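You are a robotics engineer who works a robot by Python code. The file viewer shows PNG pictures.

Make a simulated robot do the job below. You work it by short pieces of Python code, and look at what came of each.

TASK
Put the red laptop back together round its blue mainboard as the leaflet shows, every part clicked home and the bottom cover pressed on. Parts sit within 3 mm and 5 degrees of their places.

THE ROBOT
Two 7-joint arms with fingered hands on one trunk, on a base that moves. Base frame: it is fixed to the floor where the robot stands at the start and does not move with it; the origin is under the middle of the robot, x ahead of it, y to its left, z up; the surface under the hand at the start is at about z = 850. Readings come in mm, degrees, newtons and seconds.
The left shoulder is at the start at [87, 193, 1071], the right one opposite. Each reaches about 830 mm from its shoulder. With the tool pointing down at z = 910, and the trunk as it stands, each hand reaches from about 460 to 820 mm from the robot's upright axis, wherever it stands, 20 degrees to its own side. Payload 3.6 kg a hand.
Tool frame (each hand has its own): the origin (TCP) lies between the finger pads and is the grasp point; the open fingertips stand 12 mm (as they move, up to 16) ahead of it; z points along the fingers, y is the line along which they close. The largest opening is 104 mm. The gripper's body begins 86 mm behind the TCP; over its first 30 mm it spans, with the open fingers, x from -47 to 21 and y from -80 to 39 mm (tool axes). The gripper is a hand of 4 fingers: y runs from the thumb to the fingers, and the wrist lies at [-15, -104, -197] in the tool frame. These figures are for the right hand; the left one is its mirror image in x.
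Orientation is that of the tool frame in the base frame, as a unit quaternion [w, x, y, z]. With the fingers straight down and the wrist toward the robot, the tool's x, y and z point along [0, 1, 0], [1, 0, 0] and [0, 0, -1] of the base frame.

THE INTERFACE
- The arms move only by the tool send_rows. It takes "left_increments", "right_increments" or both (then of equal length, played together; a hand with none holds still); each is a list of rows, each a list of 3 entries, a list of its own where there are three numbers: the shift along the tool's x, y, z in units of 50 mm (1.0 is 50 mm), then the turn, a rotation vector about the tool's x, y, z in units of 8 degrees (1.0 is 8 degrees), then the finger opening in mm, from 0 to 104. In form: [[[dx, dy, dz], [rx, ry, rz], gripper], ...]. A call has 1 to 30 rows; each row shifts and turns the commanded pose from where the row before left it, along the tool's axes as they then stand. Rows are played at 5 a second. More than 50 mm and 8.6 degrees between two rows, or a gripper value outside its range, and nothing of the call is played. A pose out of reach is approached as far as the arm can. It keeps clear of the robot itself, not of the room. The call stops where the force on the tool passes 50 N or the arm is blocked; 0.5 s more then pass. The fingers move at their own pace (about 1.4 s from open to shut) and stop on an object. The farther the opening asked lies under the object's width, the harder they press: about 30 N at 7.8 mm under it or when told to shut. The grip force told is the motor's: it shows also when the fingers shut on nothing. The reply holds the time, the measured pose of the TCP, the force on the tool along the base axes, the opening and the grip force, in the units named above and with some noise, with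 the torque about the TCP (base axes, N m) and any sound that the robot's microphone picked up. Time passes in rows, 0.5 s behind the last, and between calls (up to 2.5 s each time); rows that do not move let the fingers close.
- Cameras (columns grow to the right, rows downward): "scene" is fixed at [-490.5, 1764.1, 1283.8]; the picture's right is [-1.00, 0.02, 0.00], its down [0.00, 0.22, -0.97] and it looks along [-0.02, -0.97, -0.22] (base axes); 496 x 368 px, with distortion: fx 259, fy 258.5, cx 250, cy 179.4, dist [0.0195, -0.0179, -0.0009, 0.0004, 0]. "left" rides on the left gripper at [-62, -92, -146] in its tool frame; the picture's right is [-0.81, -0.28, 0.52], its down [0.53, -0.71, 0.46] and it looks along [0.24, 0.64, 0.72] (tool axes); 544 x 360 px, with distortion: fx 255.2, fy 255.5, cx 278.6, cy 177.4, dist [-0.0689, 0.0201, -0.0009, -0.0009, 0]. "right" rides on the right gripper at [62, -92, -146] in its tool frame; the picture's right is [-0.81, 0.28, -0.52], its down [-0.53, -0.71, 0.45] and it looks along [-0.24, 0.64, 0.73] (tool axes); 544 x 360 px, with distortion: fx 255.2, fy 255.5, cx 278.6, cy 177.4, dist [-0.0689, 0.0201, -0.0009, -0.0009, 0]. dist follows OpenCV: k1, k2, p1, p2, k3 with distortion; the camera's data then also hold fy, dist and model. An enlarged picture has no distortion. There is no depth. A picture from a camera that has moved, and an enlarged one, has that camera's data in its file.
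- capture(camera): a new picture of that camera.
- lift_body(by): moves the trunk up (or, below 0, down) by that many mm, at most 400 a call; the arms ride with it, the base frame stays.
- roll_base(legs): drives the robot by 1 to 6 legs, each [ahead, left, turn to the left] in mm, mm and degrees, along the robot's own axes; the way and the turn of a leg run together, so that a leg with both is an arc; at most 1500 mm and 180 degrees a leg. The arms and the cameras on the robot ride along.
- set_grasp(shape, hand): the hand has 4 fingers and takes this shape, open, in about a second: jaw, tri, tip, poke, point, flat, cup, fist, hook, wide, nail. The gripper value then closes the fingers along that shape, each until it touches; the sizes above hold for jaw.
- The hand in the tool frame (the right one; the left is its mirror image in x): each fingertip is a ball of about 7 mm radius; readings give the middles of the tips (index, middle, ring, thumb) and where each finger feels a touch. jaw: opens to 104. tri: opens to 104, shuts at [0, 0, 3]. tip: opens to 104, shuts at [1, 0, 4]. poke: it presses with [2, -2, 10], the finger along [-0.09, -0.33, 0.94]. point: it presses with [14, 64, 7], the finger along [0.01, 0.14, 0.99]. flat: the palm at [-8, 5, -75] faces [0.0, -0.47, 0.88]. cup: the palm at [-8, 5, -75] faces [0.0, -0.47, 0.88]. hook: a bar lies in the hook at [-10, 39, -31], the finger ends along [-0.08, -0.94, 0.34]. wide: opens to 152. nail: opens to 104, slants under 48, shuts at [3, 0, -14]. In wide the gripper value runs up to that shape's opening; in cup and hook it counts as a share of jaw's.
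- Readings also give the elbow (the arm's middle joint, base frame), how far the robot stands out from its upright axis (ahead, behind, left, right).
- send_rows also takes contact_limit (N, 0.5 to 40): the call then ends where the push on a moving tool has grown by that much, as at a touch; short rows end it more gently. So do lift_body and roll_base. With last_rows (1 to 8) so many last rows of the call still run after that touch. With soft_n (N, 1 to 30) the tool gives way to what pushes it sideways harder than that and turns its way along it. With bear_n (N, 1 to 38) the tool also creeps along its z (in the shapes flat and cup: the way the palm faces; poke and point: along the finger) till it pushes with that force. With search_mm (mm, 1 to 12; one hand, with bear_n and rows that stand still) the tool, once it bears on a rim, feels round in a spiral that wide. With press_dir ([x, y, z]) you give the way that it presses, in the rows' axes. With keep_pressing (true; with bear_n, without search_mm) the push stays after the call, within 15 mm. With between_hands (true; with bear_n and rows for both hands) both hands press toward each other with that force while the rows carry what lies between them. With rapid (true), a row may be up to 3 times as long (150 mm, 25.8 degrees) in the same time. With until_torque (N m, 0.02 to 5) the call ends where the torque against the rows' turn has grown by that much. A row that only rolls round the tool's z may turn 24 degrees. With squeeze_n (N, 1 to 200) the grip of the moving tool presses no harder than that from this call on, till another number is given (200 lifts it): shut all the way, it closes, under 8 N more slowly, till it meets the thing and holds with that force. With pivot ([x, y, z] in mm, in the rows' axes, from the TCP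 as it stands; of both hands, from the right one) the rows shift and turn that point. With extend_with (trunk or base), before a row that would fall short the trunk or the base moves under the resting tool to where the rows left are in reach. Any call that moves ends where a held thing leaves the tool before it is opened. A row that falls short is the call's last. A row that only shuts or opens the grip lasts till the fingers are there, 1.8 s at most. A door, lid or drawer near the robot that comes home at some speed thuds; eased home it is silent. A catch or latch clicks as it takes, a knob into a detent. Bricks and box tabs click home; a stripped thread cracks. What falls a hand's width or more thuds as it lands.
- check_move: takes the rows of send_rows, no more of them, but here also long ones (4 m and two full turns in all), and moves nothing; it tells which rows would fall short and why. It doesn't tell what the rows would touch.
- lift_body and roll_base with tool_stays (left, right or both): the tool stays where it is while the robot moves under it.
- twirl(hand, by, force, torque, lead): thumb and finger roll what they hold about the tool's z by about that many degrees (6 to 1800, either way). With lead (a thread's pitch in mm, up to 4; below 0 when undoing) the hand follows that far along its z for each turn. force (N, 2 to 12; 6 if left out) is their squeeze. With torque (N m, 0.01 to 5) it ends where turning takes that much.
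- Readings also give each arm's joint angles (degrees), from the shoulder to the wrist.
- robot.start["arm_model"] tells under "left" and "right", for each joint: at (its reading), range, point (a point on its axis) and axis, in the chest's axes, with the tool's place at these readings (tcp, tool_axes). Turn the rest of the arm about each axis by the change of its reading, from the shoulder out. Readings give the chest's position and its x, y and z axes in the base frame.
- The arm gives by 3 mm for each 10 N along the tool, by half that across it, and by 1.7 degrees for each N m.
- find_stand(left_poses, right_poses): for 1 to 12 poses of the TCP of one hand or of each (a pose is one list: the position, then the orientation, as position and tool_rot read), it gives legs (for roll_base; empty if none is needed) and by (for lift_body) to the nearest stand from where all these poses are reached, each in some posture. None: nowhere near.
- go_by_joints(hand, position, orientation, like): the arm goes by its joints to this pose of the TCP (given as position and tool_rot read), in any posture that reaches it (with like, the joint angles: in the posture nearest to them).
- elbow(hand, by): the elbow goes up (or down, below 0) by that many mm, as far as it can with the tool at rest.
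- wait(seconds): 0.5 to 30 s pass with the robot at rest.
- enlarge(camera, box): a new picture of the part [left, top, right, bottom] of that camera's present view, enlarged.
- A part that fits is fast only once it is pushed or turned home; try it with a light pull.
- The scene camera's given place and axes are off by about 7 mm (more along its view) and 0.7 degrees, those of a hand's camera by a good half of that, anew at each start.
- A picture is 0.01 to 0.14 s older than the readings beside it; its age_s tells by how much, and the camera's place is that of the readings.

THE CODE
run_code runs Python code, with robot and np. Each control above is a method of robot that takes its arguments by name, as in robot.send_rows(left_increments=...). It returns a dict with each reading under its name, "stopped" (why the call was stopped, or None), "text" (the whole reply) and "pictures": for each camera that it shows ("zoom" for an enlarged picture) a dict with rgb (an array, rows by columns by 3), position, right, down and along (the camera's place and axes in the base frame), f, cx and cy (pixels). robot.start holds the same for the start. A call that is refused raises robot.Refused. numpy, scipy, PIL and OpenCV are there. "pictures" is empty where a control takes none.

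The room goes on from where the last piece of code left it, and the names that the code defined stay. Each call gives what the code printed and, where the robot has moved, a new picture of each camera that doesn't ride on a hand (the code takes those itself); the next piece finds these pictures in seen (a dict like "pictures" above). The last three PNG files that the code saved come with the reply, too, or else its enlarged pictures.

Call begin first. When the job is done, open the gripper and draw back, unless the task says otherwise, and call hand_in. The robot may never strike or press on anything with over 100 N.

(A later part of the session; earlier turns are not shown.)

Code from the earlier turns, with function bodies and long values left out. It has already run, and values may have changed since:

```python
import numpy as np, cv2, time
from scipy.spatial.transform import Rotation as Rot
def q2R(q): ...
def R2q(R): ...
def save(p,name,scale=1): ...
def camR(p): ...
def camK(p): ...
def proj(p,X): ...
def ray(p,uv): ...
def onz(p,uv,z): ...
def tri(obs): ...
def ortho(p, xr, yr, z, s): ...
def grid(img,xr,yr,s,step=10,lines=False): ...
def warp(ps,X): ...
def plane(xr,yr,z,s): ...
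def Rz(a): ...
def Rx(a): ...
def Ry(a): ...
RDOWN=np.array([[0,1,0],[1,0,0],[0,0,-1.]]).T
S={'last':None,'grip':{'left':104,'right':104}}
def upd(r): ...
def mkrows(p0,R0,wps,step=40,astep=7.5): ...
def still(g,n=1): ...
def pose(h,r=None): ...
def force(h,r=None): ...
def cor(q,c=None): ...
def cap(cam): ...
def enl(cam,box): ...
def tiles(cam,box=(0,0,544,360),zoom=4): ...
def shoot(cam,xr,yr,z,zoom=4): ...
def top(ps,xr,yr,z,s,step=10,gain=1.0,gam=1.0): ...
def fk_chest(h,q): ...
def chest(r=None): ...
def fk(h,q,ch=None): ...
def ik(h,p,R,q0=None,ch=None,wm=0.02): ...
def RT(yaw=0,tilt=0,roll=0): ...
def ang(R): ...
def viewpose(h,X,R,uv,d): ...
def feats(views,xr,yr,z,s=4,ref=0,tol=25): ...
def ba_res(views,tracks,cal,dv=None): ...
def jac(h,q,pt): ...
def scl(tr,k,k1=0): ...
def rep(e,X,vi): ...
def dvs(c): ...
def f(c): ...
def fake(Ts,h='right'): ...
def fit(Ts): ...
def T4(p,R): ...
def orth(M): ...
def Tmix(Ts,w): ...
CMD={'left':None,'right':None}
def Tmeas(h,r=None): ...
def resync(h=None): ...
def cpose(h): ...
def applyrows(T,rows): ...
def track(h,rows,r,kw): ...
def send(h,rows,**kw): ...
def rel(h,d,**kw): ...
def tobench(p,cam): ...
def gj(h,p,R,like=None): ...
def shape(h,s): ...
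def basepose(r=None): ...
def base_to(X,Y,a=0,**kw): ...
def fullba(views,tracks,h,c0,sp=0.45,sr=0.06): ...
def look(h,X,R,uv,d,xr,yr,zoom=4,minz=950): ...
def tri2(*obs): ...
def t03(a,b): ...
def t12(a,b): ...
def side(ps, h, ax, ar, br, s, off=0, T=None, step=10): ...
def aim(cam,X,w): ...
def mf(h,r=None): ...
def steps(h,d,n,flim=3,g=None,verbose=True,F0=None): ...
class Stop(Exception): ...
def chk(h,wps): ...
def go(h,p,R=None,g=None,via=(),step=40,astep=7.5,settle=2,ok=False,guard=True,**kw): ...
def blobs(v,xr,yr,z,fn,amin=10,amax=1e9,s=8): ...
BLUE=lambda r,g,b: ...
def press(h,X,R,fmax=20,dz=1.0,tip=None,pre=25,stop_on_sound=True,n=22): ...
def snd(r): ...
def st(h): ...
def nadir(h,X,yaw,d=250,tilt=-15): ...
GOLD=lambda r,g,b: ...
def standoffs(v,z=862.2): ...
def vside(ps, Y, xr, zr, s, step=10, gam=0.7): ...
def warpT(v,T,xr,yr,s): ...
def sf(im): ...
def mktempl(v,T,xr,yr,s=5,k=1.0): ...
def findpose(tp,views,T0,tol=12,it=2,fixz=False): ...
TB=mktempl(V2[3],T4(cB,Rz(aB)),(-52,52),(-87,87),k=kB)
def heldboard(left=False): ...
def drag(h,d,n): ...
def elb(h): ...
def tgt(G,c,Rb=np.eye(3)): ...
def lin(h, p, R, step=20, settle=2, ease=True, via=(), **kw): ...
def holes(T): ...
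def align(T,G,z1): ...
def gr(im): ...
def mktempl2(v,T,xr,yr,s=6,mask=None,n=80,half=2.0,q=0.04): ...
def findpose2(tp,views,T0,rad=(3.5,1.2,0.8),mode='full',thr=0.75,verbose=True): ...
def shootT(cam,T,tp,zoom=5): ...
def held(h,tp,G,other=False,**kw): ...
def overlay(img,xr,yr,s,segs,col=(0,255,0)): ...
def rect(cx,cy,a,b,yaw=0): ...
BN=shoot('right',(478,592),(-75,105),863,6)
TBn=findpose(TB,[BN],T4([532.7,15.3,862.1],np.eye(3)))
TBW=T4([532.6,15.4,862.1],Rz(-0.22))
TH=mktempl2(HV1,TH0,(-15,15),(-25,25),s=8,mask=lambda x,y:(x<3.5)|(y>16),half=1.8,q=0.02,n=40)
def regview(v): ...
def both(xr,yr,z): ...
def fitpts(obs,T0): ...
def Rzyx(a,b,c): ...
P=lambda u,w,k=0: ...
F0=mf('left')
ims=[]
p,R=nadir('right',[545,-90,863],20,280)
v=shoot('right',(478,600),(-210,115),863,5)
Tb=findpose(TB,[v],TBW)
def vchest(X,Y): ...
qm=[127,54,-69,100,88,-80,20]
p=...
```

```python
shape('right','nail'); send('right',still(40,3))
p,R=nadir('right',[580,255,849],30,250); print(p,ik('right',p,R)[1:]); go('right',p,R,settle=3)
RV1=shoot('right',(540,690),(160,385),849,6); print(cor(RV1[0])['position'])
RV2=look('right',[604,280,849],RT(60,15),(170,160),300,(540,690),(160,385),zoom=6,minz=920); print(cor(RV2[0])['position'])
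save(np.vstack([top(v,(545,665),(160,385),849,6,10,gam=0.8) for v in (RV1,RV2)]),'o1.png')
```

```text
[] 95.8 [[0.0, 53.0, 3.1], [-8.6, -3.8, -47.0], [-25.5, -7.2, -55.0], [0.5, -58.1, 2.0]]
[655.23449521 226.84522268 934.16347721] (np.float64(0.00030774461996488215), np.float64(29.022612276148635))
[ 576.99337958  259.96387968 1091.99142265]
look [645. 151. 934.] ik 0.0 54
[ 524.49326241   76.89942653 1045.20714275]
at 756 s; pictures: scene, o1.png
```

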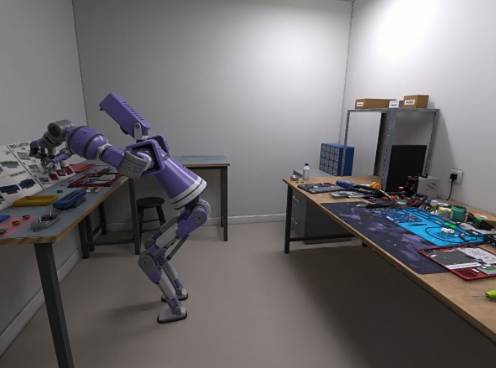

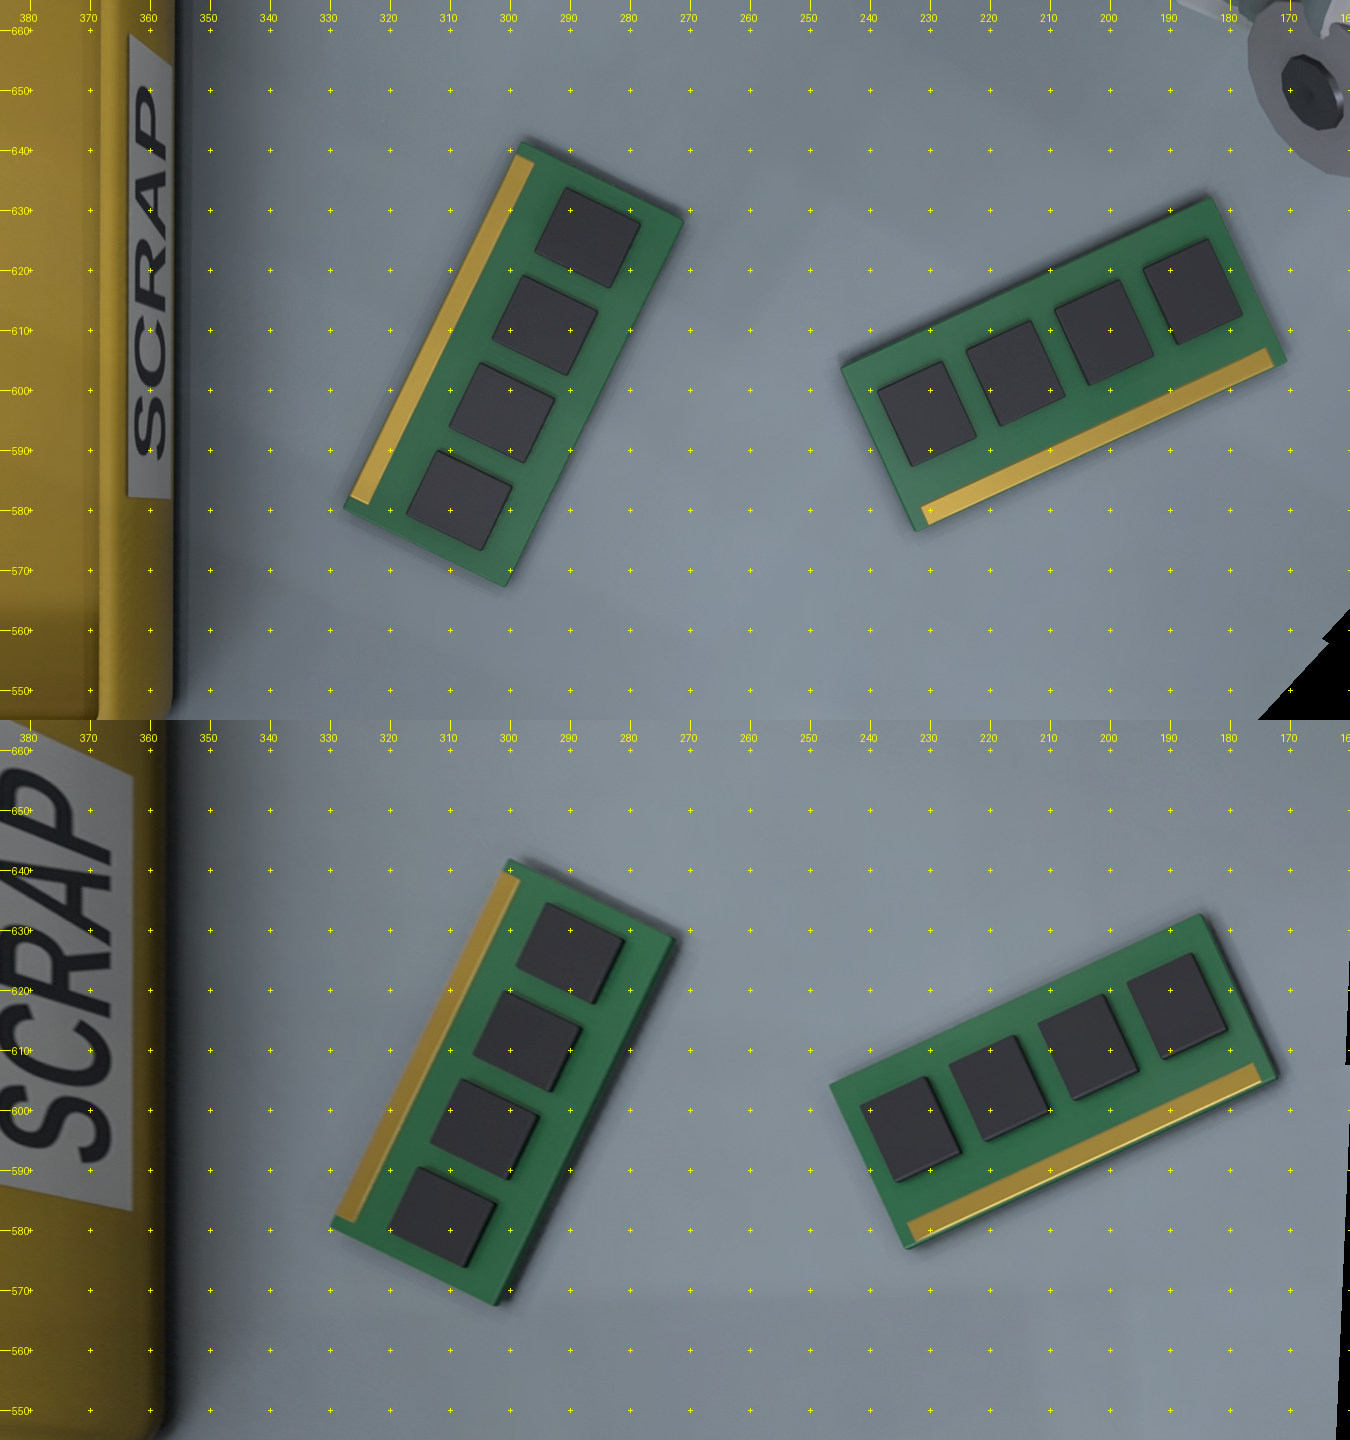

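```python
TA0=T4([604.1,208.3,851.8],Rz(-155.2)); TB0=T4([604.2,299.2,851.8],Rz(64.1))
TRm=mktempl2(RV1,TA0,(-16.5,16.5),(-35.5,35.5),s=8,half=1.8,q=0.02,n=40); print(len(TRm['pts']))
im=TRm['im'].copy()
for u,w in TRm['pts']: cv2.circle(im,(int(u),int(w)),3,(0,255,0),1)
save(grid(im,TRm['xr'],TRm['yr'],8,5),'o1.png',1.8)
TA0=findpose2(TRm,[RV1,RV2],TA0,mode='level'); TB0=findpose2(TRm,[RV1,RV2],TB0,mode='level')
R=RT(24.8,1.5); p=np.r_[TA0[:2,3],0]
go('right',p+[0,0,880],R,g=35); go('right',p+[0,0,849],step=10,settle=4)
def touchdown(h,flim=2.5,dz=0.7,n=14):
    F0=mf(h)
    for i in range(n):
        F=steps(h,[0,0,-dz],1,flim=99,F0=F0,verbose=False); t=S['last'].get(h+'_touch')
        if t: print('  z',cpose(h)[0][2].round(1),pose(h)[0][2].round(1),F.round(1),t)
        if np.linalg.norm(F)>flim: break
touchdown('right'); st('right')
v=shootT('right',TA0,TRm); findpose2(TRm,[v],TA0,mode='plane')
save(aim('right',TA0[:3,3],170),'z1.png',2.2)
```

```text
25
  n [25, 19] rms 0.045 pos [603.96 208.13 851.93] ypr [-155.16    0.      0.  ] camshift [-0.1 -0.2  0.1  0.1  0.2 -0.1]
  n [22, 16] rms 0.082 pos [604.11 299.14 851.68] ypr [64.13  0.    0.  ] camshift [-0.1 -0.   0.2  0.1  0.  -0.2]
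  z 841.9 843.4 [-0.2 -0.1  1.5] [None, None, None, [-0.6, -27.1, -7.3]]
  z 841.2 843.0 [-0.3 -0.3  3.6] [None, None, None, [-0.8, -26.8, -7.9]]
right p [603.9 207.9 843. ] ytr [24.8  1.6  0.1] open 35.8 gf 0.1 F [-0.3 -0.1  3.5] q [107, 31, -73, 101, 51, -72, 44] [None, None, None, [-0.8, -26.8, -7.9]]
  n [15] rms 0.097 pos [603.56 207.93 851.93] ypr [-154.91    0.      0.  ] camshift [-0.   0.  -0.2]
at 769 s; pictures: scene, o1.png, z1.png
```

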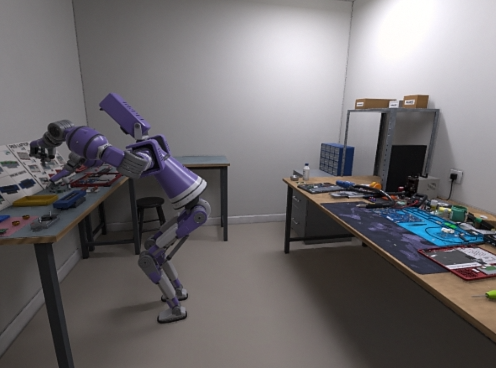

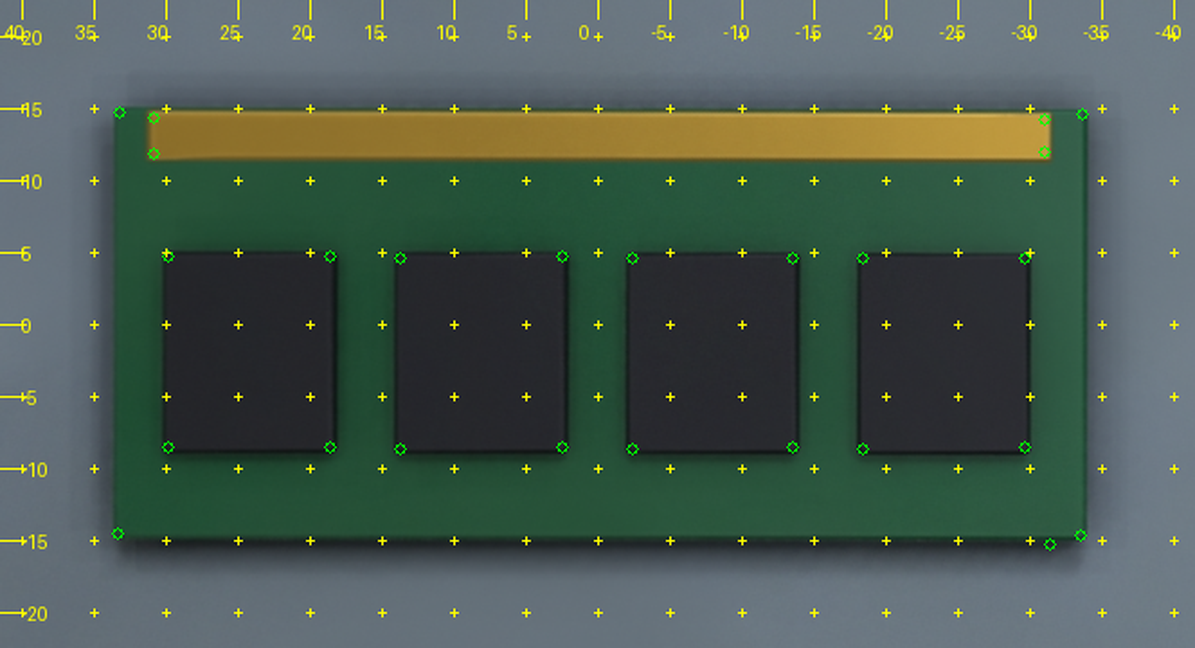

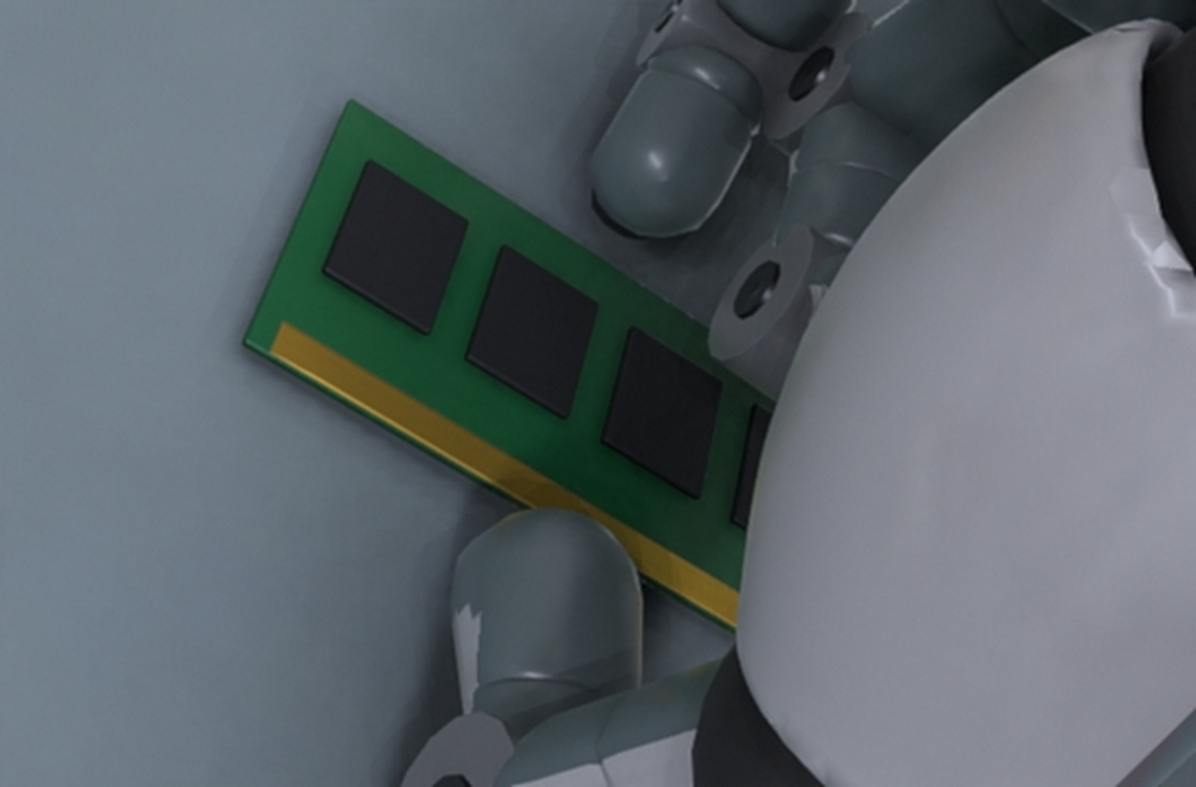

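```python
p,R=cpose('right'); go('right',p+[0,0,3],ok=True); go('right',p+[0,0,2.5],RT(24.8,0),ok=True,settle=3)
touchdown('right',flim=3); st('right')
r=send('right',still(0,6),squeeze_n=5,bear_n=3); st('right'); print(r['right_fingertips'])
r=go('right',cpose('right')[0]+[0,0,8],step=4,ok=True,settle=3); st('right')
GR=np.linalg.inv(CMD['right'])@T4(TA0[:3,3]+[0,0,7],TA0[:3,:3])
T,GR,vs=held('right',TRm,GR)
save(aim('right',TA0[:3,3]+[0,0,7],170),'z1.png',2.2)
```

```text
z 843.0 843.3 [-0.4 -0.1  1.2] [[4.9, 20.7, -7.0], None, None, None]
  z 842.3 843.6 [ 0.  -0.2  2.6] [[5.4, 21.0, -5.7], None, None, None]
  z 841.6 842.9 [-0.2  0.2  3.2] [[4.8, 21.0, -7.2], None, None, None]
right p [604.  207.  842.9] ytr [24.8  0.1 -0.1] open 36.1 gf 0.0 F [0.  0.3 3.1] q [108, 30, -73, 100, 52, -73, 43] [[4.8, 21.0, -7.2], None, None, None]
right p [603.7 207.1 842.9] ytr [24.9 -0.2 -0.1] open 24.8 gf 4.9 F [ 0. -0.  3.] q [108, 30, -73, 100, 52, -73, 43] [[0.0, 14.0, -7.9], None, None, [3.8, -16.7, -8.9]]
[[2.7, 18.5, -14.8], [-8.4, -3.6, -56.6], [-24.9, -6.1, -63.4], [1.8, -19.7, -15.1]]
right p [603.7 207.9 850. ] ytr [24.9 -0.2 -0.1] open 21.8 gf 5.2 F [-0.  -0.3  0. ] q [108, 30, -73, 100, 53, -74, 43] [[-0.4, 13.4, -8.1], None, None, [4.3, -15.6, -7.7]]
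  n [10] rms 0.106 pos [601.43 208.09 858.43] ypr [-156.46   -1.79   -2.08] camshift [0. 0. 0.]
  in hand [ 1.11 -1.65 -8.54] [178.68  -1.58  -2.2 ]
at 777 s; pictures: scene, z1.png
```

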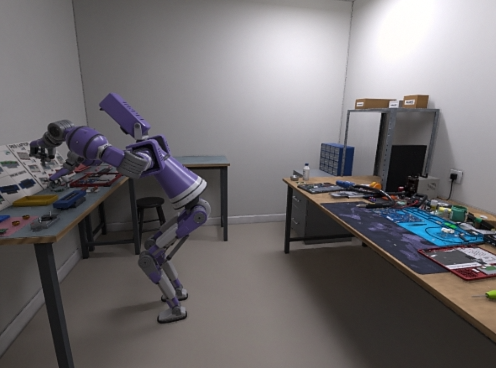

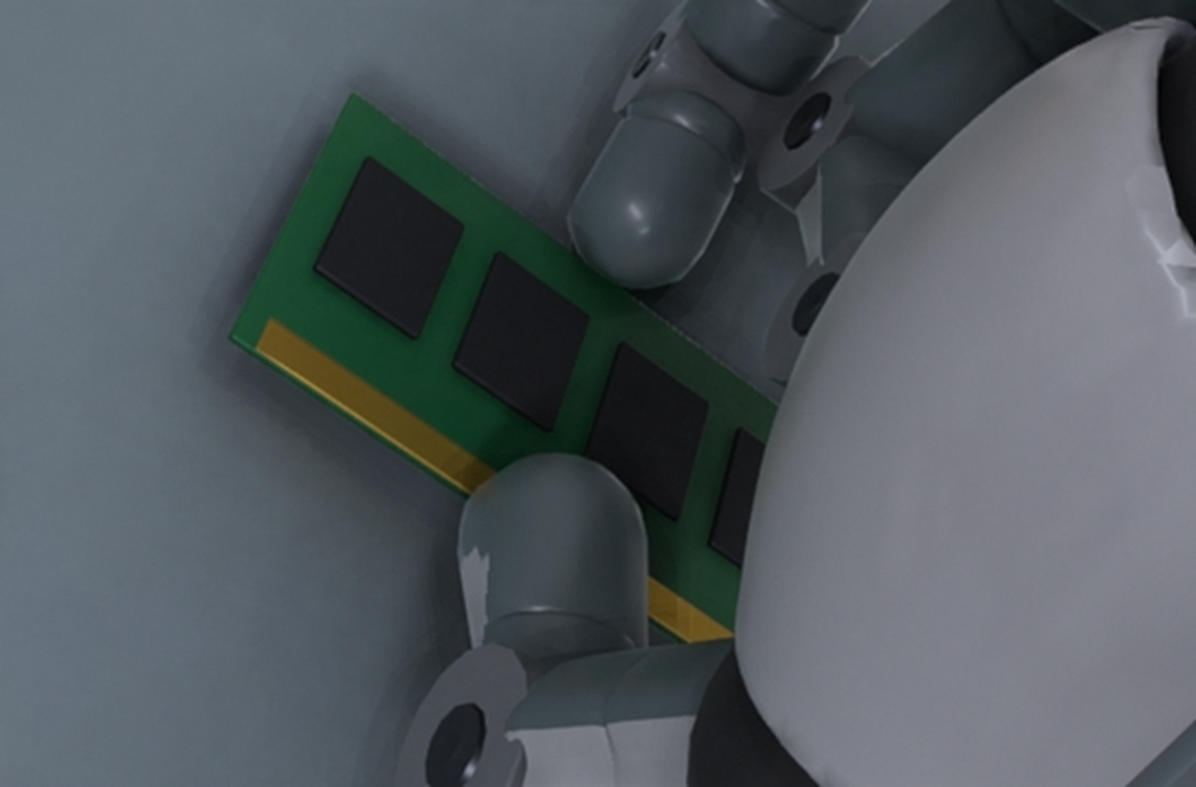

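```python
q=None
for yw in (0,-30,-60,-85):
    q,e,m=ik('right',np.array([565,215,850.]),RT(yw),q); print(yw,round(e,1),round(m),q.round(),fk('right',q)[2].round())
print(chk('right',[(np.array([565,215,850.]),RT(-85))]).split('\n')[0])
r=lin('right',[565,215,851],RT(-85,0),step=20); st('right'); print(elb('right'))
T,GR,vs=held('right',TRm,GR)
touchdown('right',flim=1.5,dz=1.5); st('right')
```

```text
0 0.0 25 [114.  26. -81. 109.  46. -90.  79.] [ 390.  -79. 1017.]
-30 0.0 24 [ 136.   15. -107.  100.   65.  -91.  118.] [ 405.  -19. 1119.]
-60 0.0 24 [ 145.    1. -120.   86.   90.  -91.  139.] [ 398.   53. 1163.]
-85 0.0 17 [ 144.   -6. -125.   70.  105.  -97.  151.] [ 396.   91. 1153.]
every row is in reach
  [right] stopped in row 18 (right hand): the held thing left the tool; the commanded pose is now the measured one
right p [576.5 213.8 848.7] ytr [-54.9   0.    0.1] open 8.7 gf 0.0 F [ 0.2 -0.6 -0.2] q [120, 9, -87, 86, 56, -115, 125] 
[ 413.52037951   14.01947694 1041.1       ]
  no match
right p [577.  212.5 846.8] ytr [-54.9   0.1   0.3] open 0.0 gf 5.1 F [ 0.1 -0.5  3.3] q [122, 9, -92, 86, 59, -112, 128]
at 784 s; pictures: scene, 2054_zoom.png, 2055_zoom.png, 2056_zoom.png
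```

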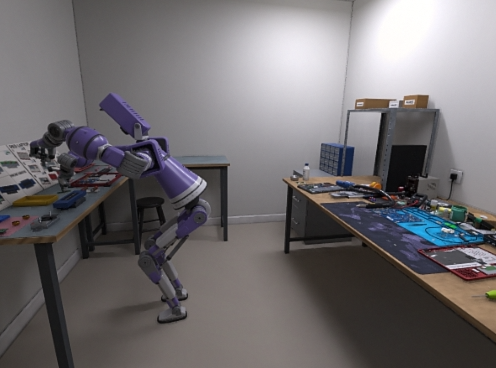

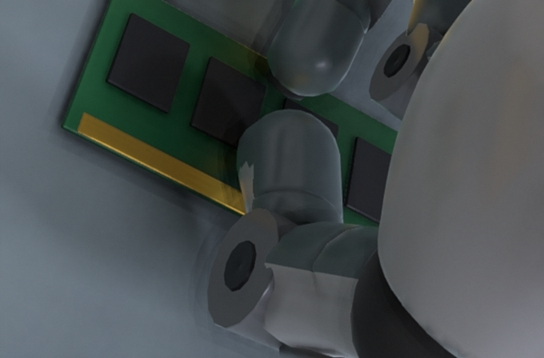

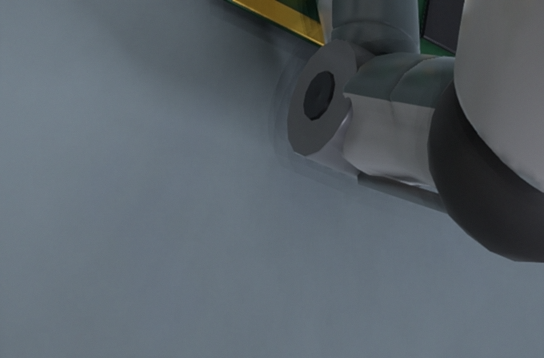

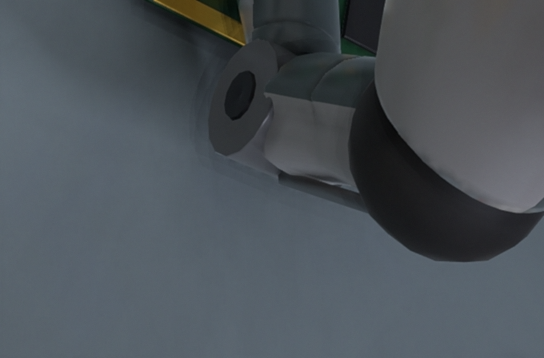

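```python
rel('right',[0,0,25],ok=True,step=10); send('right',still(25,4),squeeze_n=200)
go('right',[580,200,900],RT(-20,0))
T_=CMD['right']
def fingerpic():
    p=cap('right'); out=[]
    for y in (19.5,-20):
        u=proj(p,(T_@[2.5,y,-14,1])[:3]); out.append(u)
    c=(out[0]+out[1])/2
    return cv2.cvtColor(enl('right',[c[0]-50,c[1]-33,c[0]+50,c[1]+33])['rgb'],cv2.COLOR_RGB2GRAY).astype(np.float32)
prev=None; log=[]
for i in range(24):
    r=upd(robot.wait(seconds=0.5)); g=cv2.GaussianBlur(fingerpic(),(0,0),2)
    if prev is not None:
        d=np.abs(g/g.mean()-prev/prev.mean()); log.append((r['time'],round(float(np.percentile(d,99.5)),3),r['right_opening'],r['right_fingertips'][0],r['right_fingertips'][3]))
    prev=g
for l in log: print(l)
save(np.dstack([g]*3),'x.png')
```

```text
(789.1, 0.017, 25.2, [1.8, 19.8, -13.6], [1.9, -20.2, -14.9])
(789.6, 0.011, 25.2, [1.8, 19.8, -13.6], [1.9, -20.2, -14.9])
(790.1, 0.01, 25.2, [1.8, 19.8, -13.6], [1.9, -20.2, -14.9])
(790.7, 0.007, 25.2, [1.8, 19.8, -13.6], [1.9, -20.2, -14.9])
(791.2, 0.007, 25.2, [1.8, 19.8, -13.6], [1.9, -20.2, -14.9])
(791.7, 0.011, 25.2, [1.8, 19.8, -13.6], [1.9, -20.2, -14.9])
(792.2, 0.007, 25.2, [1.8, 19.8, -13.6], [1.9, -20.2, -14.9])
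(792.7, 0.007, 25.2, [1.8, 19.8, -13.6], [1.9, -20.2, -14.9])
(793.2, 0.007, 25.2, [1.8, 19.8, -13.6], [1.9, -20.2, -14.9])
(793.7, 0.007, 25.2, [1.8, 19.8, -13.6], [1.9, -20.2, -14.9])
(794.2, 0.012, 25.2, [1.8, 19.8, -13.6], [1.9, -20.2, -14.9])
(794.7, 0.011, 25.2, [1.8, 19.8, -13.6], [1.9, -20.2, -14.9])
(795.2, 0.008, 25.2, [1.8, 19.8, -13.6], [1.9, -20.2, -14.9])
(795.8, 0.006, 25.2, [1.8, 19.8, -13.6], [1.9, -20.2, -14.9])
(796.3, 0.008, 25.2, [1.8, 19.8, -13.6], [1.9, -20.2, -14.9])
(796.8, 0.007, 25.2, [1.8, 19.8, -13.6], [1.9, -20.2, -14.9])
(797.3, 0.007, 25.2, [1.8, 19.8, -13.6], [1.9, -20.2, -14.9])
(797.8, 0.007, 25.2, [1.8, 19.8, -13.6], [1.9, -20.2, -14.9])
(798.3, 0.009, 25.2, [1.8, 19.8, -13.6], [1.9, -20.2, -14.9])
(798.8, 0.011, 25.2, [1.8, 19.8, -13.6], [1.9, -20.2, -14.9])
(799.3, 0.006, 25.2, [1.8, 19.8, -13.6], [1.9, -20.2, -14.9])
(799.8, 0.016, 25.2, [1.8, 19.8, -13.6], [1.9, -20.2, -14.9])
(800.4, 0.008, 25.2, [1.8, 19.8, -13.6], [1.9, -20.2, -14.9])
at 800 s; pictures: scene, x.png
```

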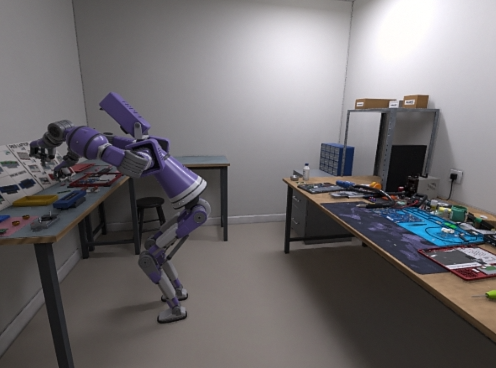

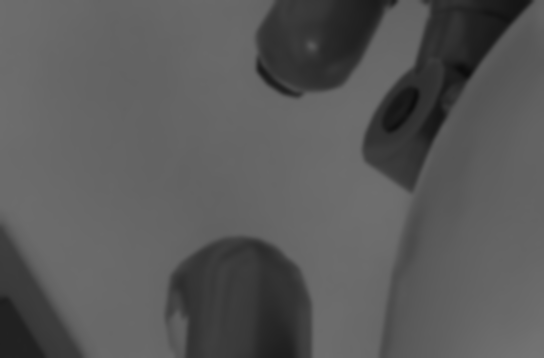

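```python
def findrough(tp,v,c,yaws,z,dr=14):
    best=None
    for yw in yaws:
        T=T4([c[0],c[1],z],Rz(yw)); s=tp['s']; xr=(tp['xr'][0]-dr,tp['xr'][1]+dr); yr=(tp['yr'][0]-dr,tp['yr'][1]+dr)
        g=gr(cv2.resize(warpT(v,T,xr,yr,s),None,fx=.25,fy=.25,interpolation=cv2.INTER_AREA)); m=int(4*s); t=gr(cv2.resize(tp['im'][m:-m,m:-m],None,fx=.25,fy=.25,interpolation=cv2.INTER_AREA))
        _,mx,_,(j,i)=cv2.minMaxLoc(cv2.matchTemplate(g,t,cv2.TM_CCOEFF_NORMED))
        if best is None or mx>best[0]: best=(mx,T@T4([dr+4-i*4/s,dr+4-j*4/s,0],np.eye(3)))
    print('  rough',round(best[0],2),best[1][:3,3].round(1),Rot.from_matrix(best[1][:3,:3]).as_euler('ZYX',degrees=True).round(1)); return best[1]
go('right',[590,150,930],RT(0,0),settle=3)
v=shoot('right',(525,630),(160,265),852,4)
T=findrough(TRm,v,(577,213),range(100,150,3),851.8); TA1=findpose2(TRm,[v],T,mode='plane')
save(top(v,(525,650),(160,335),852,5,10),'o1.png')
```

```text
rough 0.95 [576.7 217.3 851.8] [130.   0.   0.]
  n [21] rms 0.089 pos [576.98 217.28 851.8 ] ypr [128.72   0.     0.  ] camshift [-0.   0.   0.4]
at 802 s; pictures: scene, o1.png
```

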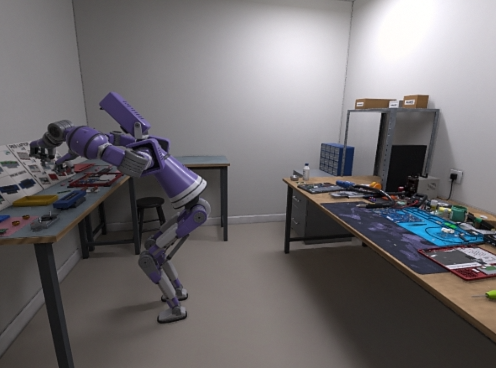

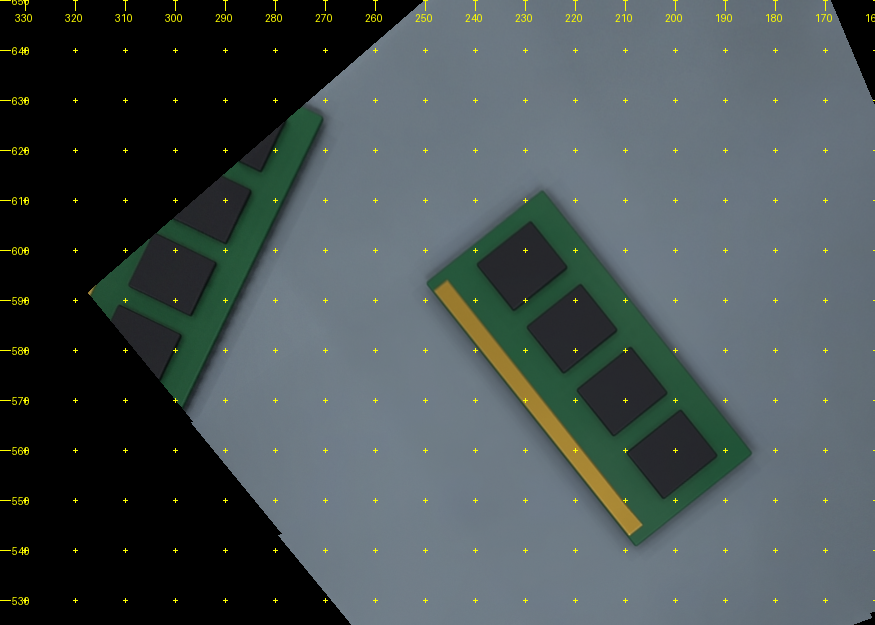

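```python
q=None
for yw in (30,60,90,128.7):
    q,e,m=ik('right',np.array([577,217,843.]),RT(yw),q); print(yw,round(e,1),round(m),q.round(),fk('right',q)[2].round())
def nailpick(h,T,yaw,g0,xoff=2.0,tilt=0.5,z0=849,yoff=0):
    R=RT(yaw,tilt); sx=1 if h=='right' else -1
    p=T[:3,3]-RT(yaw)@np.array([sx*xoff,yoff,0]); p[2]=0
    go(h,p+[0,0,z0+30],R,g=g0); go(h,p+[0,0,z0-3],step=10,settle=4); touchdown(h,flim=3); st(h)
nailpick('right',TA1,128.7,34); print(elb('right'))
r=send('right',still(0,6),squeeze_n=5,bear_n=3); st('right')
r=go('right',cpose('right')[0]+[0,0,4],step=2,ok=True,settle=1); st('right')
GR=np.linalg.inv(CMD['right'])@T4(TA1[:3,3]+[0,0,3],TA1[:3,:3])
def logpose(h,tp,G,n,dt=1.0):
    for i in range(n):
        T0=CMD[h]@G; v=shootT(h,T0,tp,4); T=findpose2(tp,[v],T0,verbose=False); r=S['last']
        if T is None: break
        G=np.linalg.inv(v[0]['T'])@T
        print(r['time'],G[:3,3].round(1),Rot.from_matrix(RDOWN@G[:3,:3]).as_euler('ZYX',degrees=True).round(1),r[h+'_opening'],r[h+'_finger_force'],r.get(h+'_touch'))
        if not r.get(h+'_touch'): break
        upd(robot.wait(seconds=dt))
    return G
GR=logpose('right',TRm,GR,12)
save(aim('right',TA1[:3,3]+[0,0,3],170),'z1.png',2.2)
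```

```text
30 0.0 39 [ 127.   33. -100.  105.   61.  -56.   53.] [ 380. -111. 1082.]
60 0.0 39 [ 131.   33. -105.   96.   94.  -41.    2.] [ 377. -115. 1098.]
90 0.0 49 [121.  29. -91.  80. 114. -59. -47.] [ 388.  -93. 1057.]
128.7 0.0 26 [119.  13. -87.  52. 122. -89. -91.] [ 410.  -11. 1048.]
  z 843.3 844.3 [-0.4  0.4  0.4] [[5.0, 19.2, -6.6], None, None, None]
  z 842.6 843.9 [-0.1  0.4  1.5] [[5.4, 20.5, -6.6], None, None, None]
  z 841.9 843.9 [-0.4  0.7  3.9] [[4.5, 20.0, -7.4], None, None, None]
right p [578.4 218.3 843.9] ytr [128.5   0.6  -0.3] open 34.0 gf 0.1 F [-0.3  0.4  3.7] q [118, 13, -82, 50, 119, -91, -91] [[4.5, 20.0, -7.4], None, None, None]
[ 409.75157975   -8.97456899 1039.8       ]
right p [579.  217.8 844.2] ytr [128.5   0.5  -0.2] open 24.4 gf 5.0 F [0.  0.5 3. ] q [118, 13, -82, 50, 118, -91, -91] [[0.3, 14.1, -8.3], None, None, [1.2, -14.8, -8.5]]
right p [577.9 217.5 845.8] ytr [128.5   0.5  -0.2] open 23.9 gf 5.2 F [0.7 0.1 0.4] q [118, 13, -82, 50, 118, -91, -90] [[-0.6, 13.9, -8.2], None, None, [1.3, -14.9, -8.1]]
815.7 [ 2.9 -0.7 -9.2] [0.6 1.9 0.2] 23.9 5.2 [[-0.6, 13.9, -8.2], None, None, [1.3, -14.9, -8.1]]
816.7 [ 2.9 -0.7 -9.3] [0.6 1.9 0.2] 23.9 5.5 [[-0.8, 13.4, -7.7], None, None, [0.3, -15.1, -7.7]]
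817.7 [ 2.9 -0.7 -9.3] [0.6 1.9 0.2] 23.9 5.2 [[-0.5, 13.8, -8.7], None, None, [1.1, -14.5, -7.9]]
818.7 [ 2.9 -0.7 -9.2] [0.6 1.9 0.2] 23.9 5.4 [[-1.0, 14.4, -8.3], None, None, [0.9, -15.3, -8.2]]
819.7 [ 2.9 -0.7 -9.3] [0.6 1.9 0.2] 23.9 5.0 [[-1.0, 14.1, -7.8], None, None, [1.5, -15.1, -6.9]]
820.7 [ 2.9 -0.7 -9.3] [0.6 1.9 0.2] 23.9 5.2 [[-1.0, 14.2, -8.6], None, None, [1.1, -15.1, -8.1]]
821.7 [ 2.9 -0.7 -9.3] [0.6 1.9 0.2] 23.9 5.1 [[-1.0, 13.6, -7.7], None, None, [1.0, -14.9, -7.8]]
822.7 [ 2.9 -0.7 -9.3] [0.6 1.9 0.2] 23.9 4.6 [[-0.9, 14.6, -8.7], None, None, [0.9, -14.9, -7.9]]
823.7 [ 2.9 -0.7 -9.3] [0.6 1.9 0.2] 23.9 5.1 [[-1.1, 14.0, -8.1], None, None, [1.5, -14.7, -8.1]]
824.7 [ 2.9 -0.7 -9.3] [0.6 1.9 0.2] 23.9 5.0 [[-0.6, 14.3, -6.9], None, None, [1.0, -14.7, -7.8]]
825.7 [ 2.9 -0.7 -9.3] [0.6 1.9 0.2] 23.9 5.3 [[-1.0, 14.7, -8.5], None, None, [0.7, -15.5, -8.1]]
826.7 [ 2.9 -0.7 -9.2] [0.6 1.9 0.2] 23.9 5.0 [[-0.9, 14.7, -8.1], None, None, [0.7, -14.6, -8.9]]
at 828 s; pictures: scene, z1.png
```

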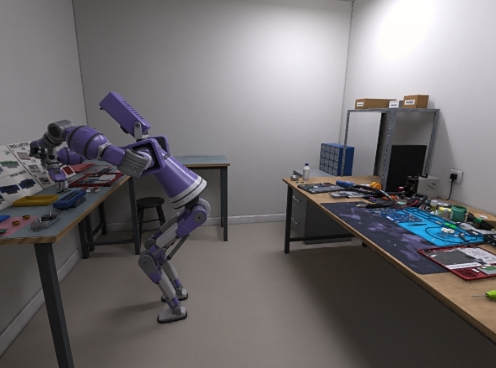

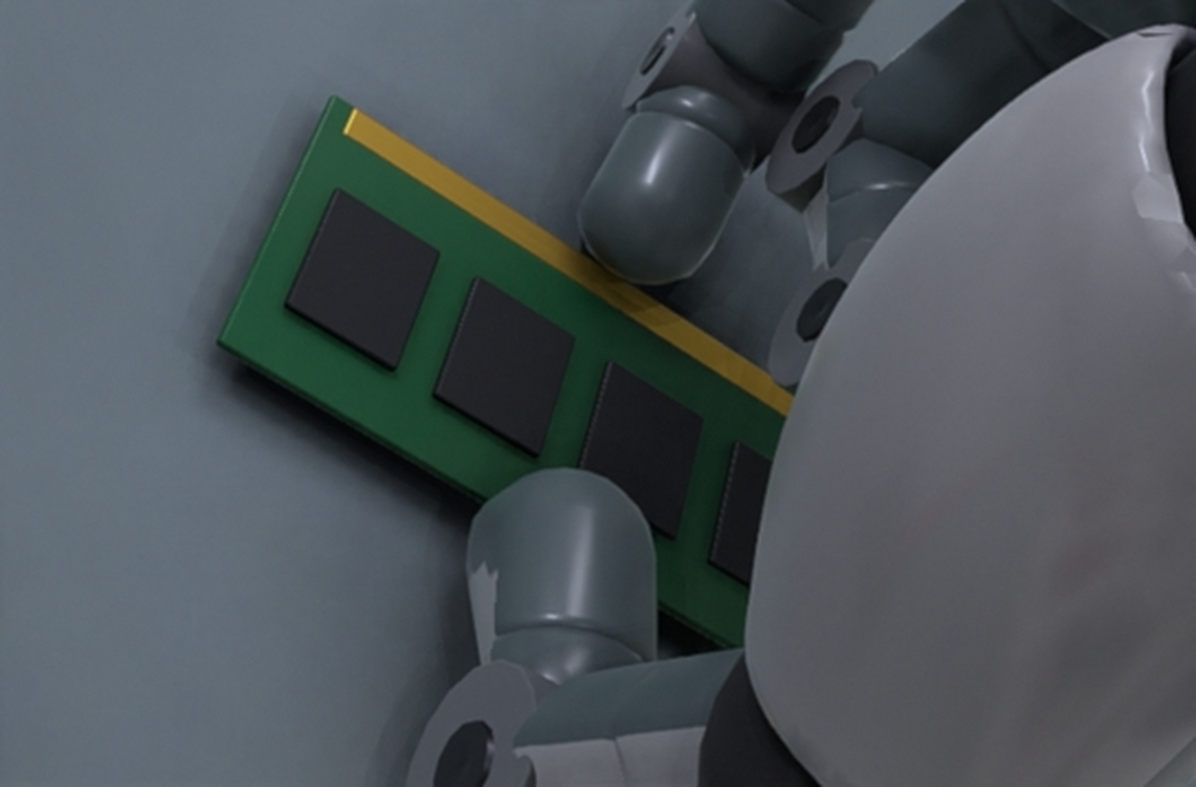

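```python
r=lin('right',[575,205,848],RT(0,0.5),step=20); st('right'); print(elb('right'))
T,GR,vs=held('right',TRm,GR)
for zz,nm in ((0,'o1.png'),):
    Tz=TBn@T4([0,0,3.5],np.eye(3))
    im=warpT(BN,Tz,(-52,52),(-12,76),12); save(grid((255*(im/255.)**0.7).astype(np.uint8),(-52,52),(-12,76),12,5),nm)
```

```text
right p [575.1 204.9 847.6] ytr [0.  0.6 0. ] open 23.8 gf 5.0 F [ 0.7 -0.1  0. ] q [126, 28, -97, 108, 52, -79, 86] [[-1.4, 13.6, -8.4], None, None, [1.2, -15.2, -7.5]]
[ 391.75245073  -83.8028481  1076.2       ]
  n [11] rms 0.073 pos [574.64 207.84 856.64] ypr [0.47 0.89 0.48] camshift [-0.  0.  0.]
  in hand [ 2.68 -0.51 -8.82] [0.52 1.44 0.44]
at 834 s; pictures: scene, o1.png
```

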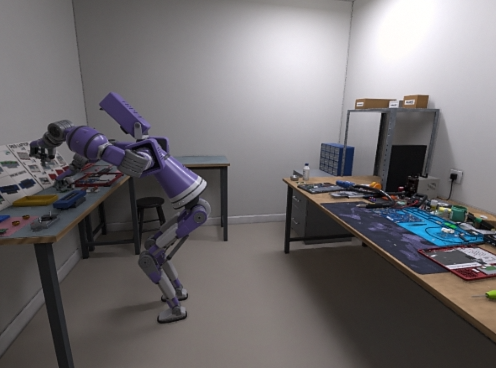

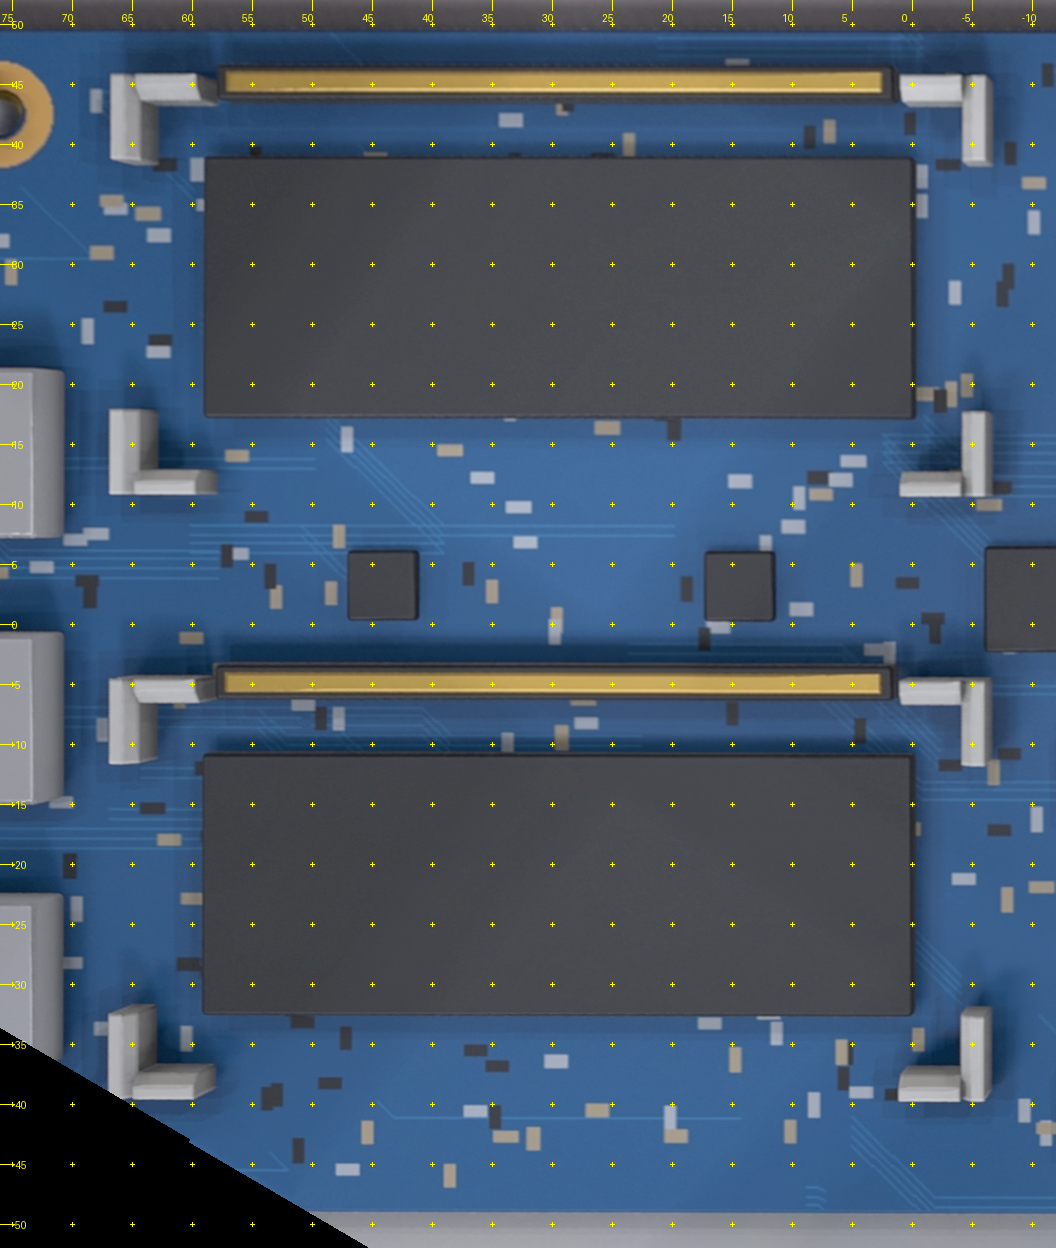

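```python
SL1=(TBW@[28.15,30,0,1])[:3]; SL2=(TBW@[-21.95,30,0,1])[:3]; print(SL1,SL2)
pt,Rt=tgt(GR,[SL1[0]-2,SL1[1],884],Rz(-0.22))
r=lin('right',[575,200,pt[2]],cpose('right')[1],step=12,settle=0)
r=lin('right',pt,Rt,step=20); st('right'); print(elb('right'))
R=RT(-65,25); p=viewpose('left',[550,45,866],R,(400,170),330); print(p,ik('left',p,R)[1:])
go('left',p,R,settle=3,step=49); st('right')
def heldreg(h,tp,G,xr=(480,595),yr=(-72,105),**kw):
    o='left' if h=='right' else 'right'
    vs=[regview(shoot(h,xr,yr,866,5)),regview(shoot(o,xr,yr,866,6))]
    T=findpose2(tp,vs,CMD[h]@G,**kw)
    return T,(G if T is None else np.linalg.inv(CMD[h])@T),vs
T,GR,vs=heldreg('right',TRm,GR)
save(aim('left',[560,45,878],110),'z1.png',2.2)
```

```text
[560.86498393  45.29169087 862.1       ] [510.76535326  45.48406059 862.1       ]
right p [559.8  43.1 875.6] ytr [-0.6  1.4 -0.4] open 23.8 gf 4.6 F [-0.1 -0.1  0.2] q [131, 57, -97, 120, 56, -72, 71] [[-0.4, 14.9, -7.9], None, None, [0.2, -14.2, -8.0]]
[ 293.44508238 -214.07088458 1084.1       ]
[598.11934352 199.39932899 963.9978697 ] (np.float64(0.0017156528387205967), np.float64(46.91338583960504))
right p [559.3  43.9 875. ] ytr [-0.6  1.4 -0.4] open 23.5 gf 5.1 F [ 0.2  0.3 -0.1] q [130, 57, -98, 120, 55, -72, 71] [[-1.8, 14.8, -8.7], None, None, [0.8, -15.4, -7.1]]
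  matches [98] rms 0.054 pos [533.17  15.23 862.77] ypr [-0.11  0.01 -0.  ] camshift [ 0. -0. -0.]
  matches [95] rms 0.06 pos [532.56  15.57 863.28] ypr [-0.02  0.07 -0.09] camshift [ 0. -0. -0.]
  n [11, 11] rms 0.076 pos [558.58  45.69 882.19] ypr [-3.11 -2.76  0.44] camshift [-0.  -0.2 -0.   0.   0.2  0. ]
at 841 s; pictures: scene, z1.png
```

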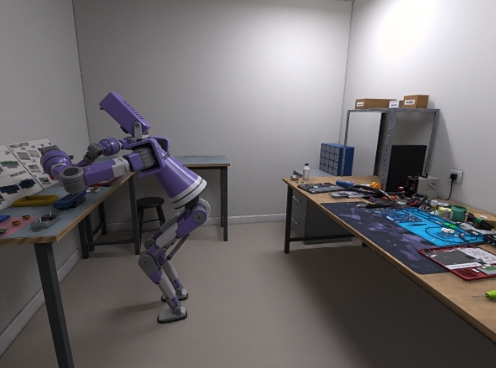

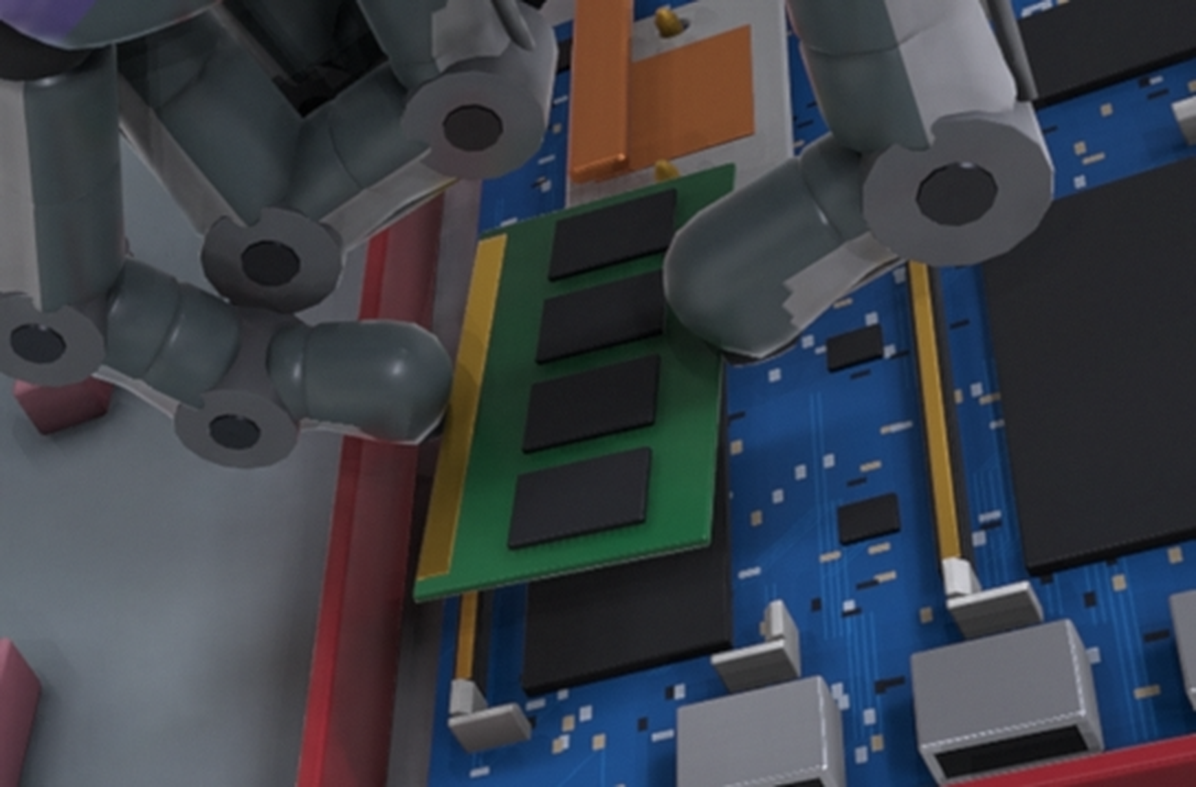

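```python
pt,Rt=tgt(GR,[SL1[0],SL1[1],872.0],Rzyx(-0.22,-7,0)); print(pt,ang(Rt))
r=lin('right',pt,Rt,step=7,settle=1); st('right')
T,GR,vs=heldreg('right',TRm,GR)
save(aim('left',[560,45,870],110),'z1.png',2.2)
```

```text
[562.52956736  42.27962557 865.26108145] [ 2.20635504  5.63424265 -1.03453233]
right p [561.6  43.4 864.7] ytr [ 2.3  5.4 -1.4] open 23.5 gf 4.6 F [-0.1  0.   0.4] q [128, 58, -98, 122, 48, -68, 72] [[-1.7, 13.6, -7.8], None, None, [0.3, -15.6, -7.4]]
  matches [88] rms 0.054 pos [533.36  15.67 862.46] ypr [-0.04  0.01  0.18] camshift [-0.  0.  0.]
  matches [88] rms 0.052 pos [532.36  15.41 863.31] ypr [-0.04  0.04 -0.09] camshift [-0. -0. -0.]
  n [12, 12] rms 0.077 pos [560.4   44.48 872.04] ypr [ 0.38 -6.28 -0.51] camshift [ 0.  -0.4 -0.2 -0.   0.4  0.2]
at 842 s; pictures: scene, z1.png
```

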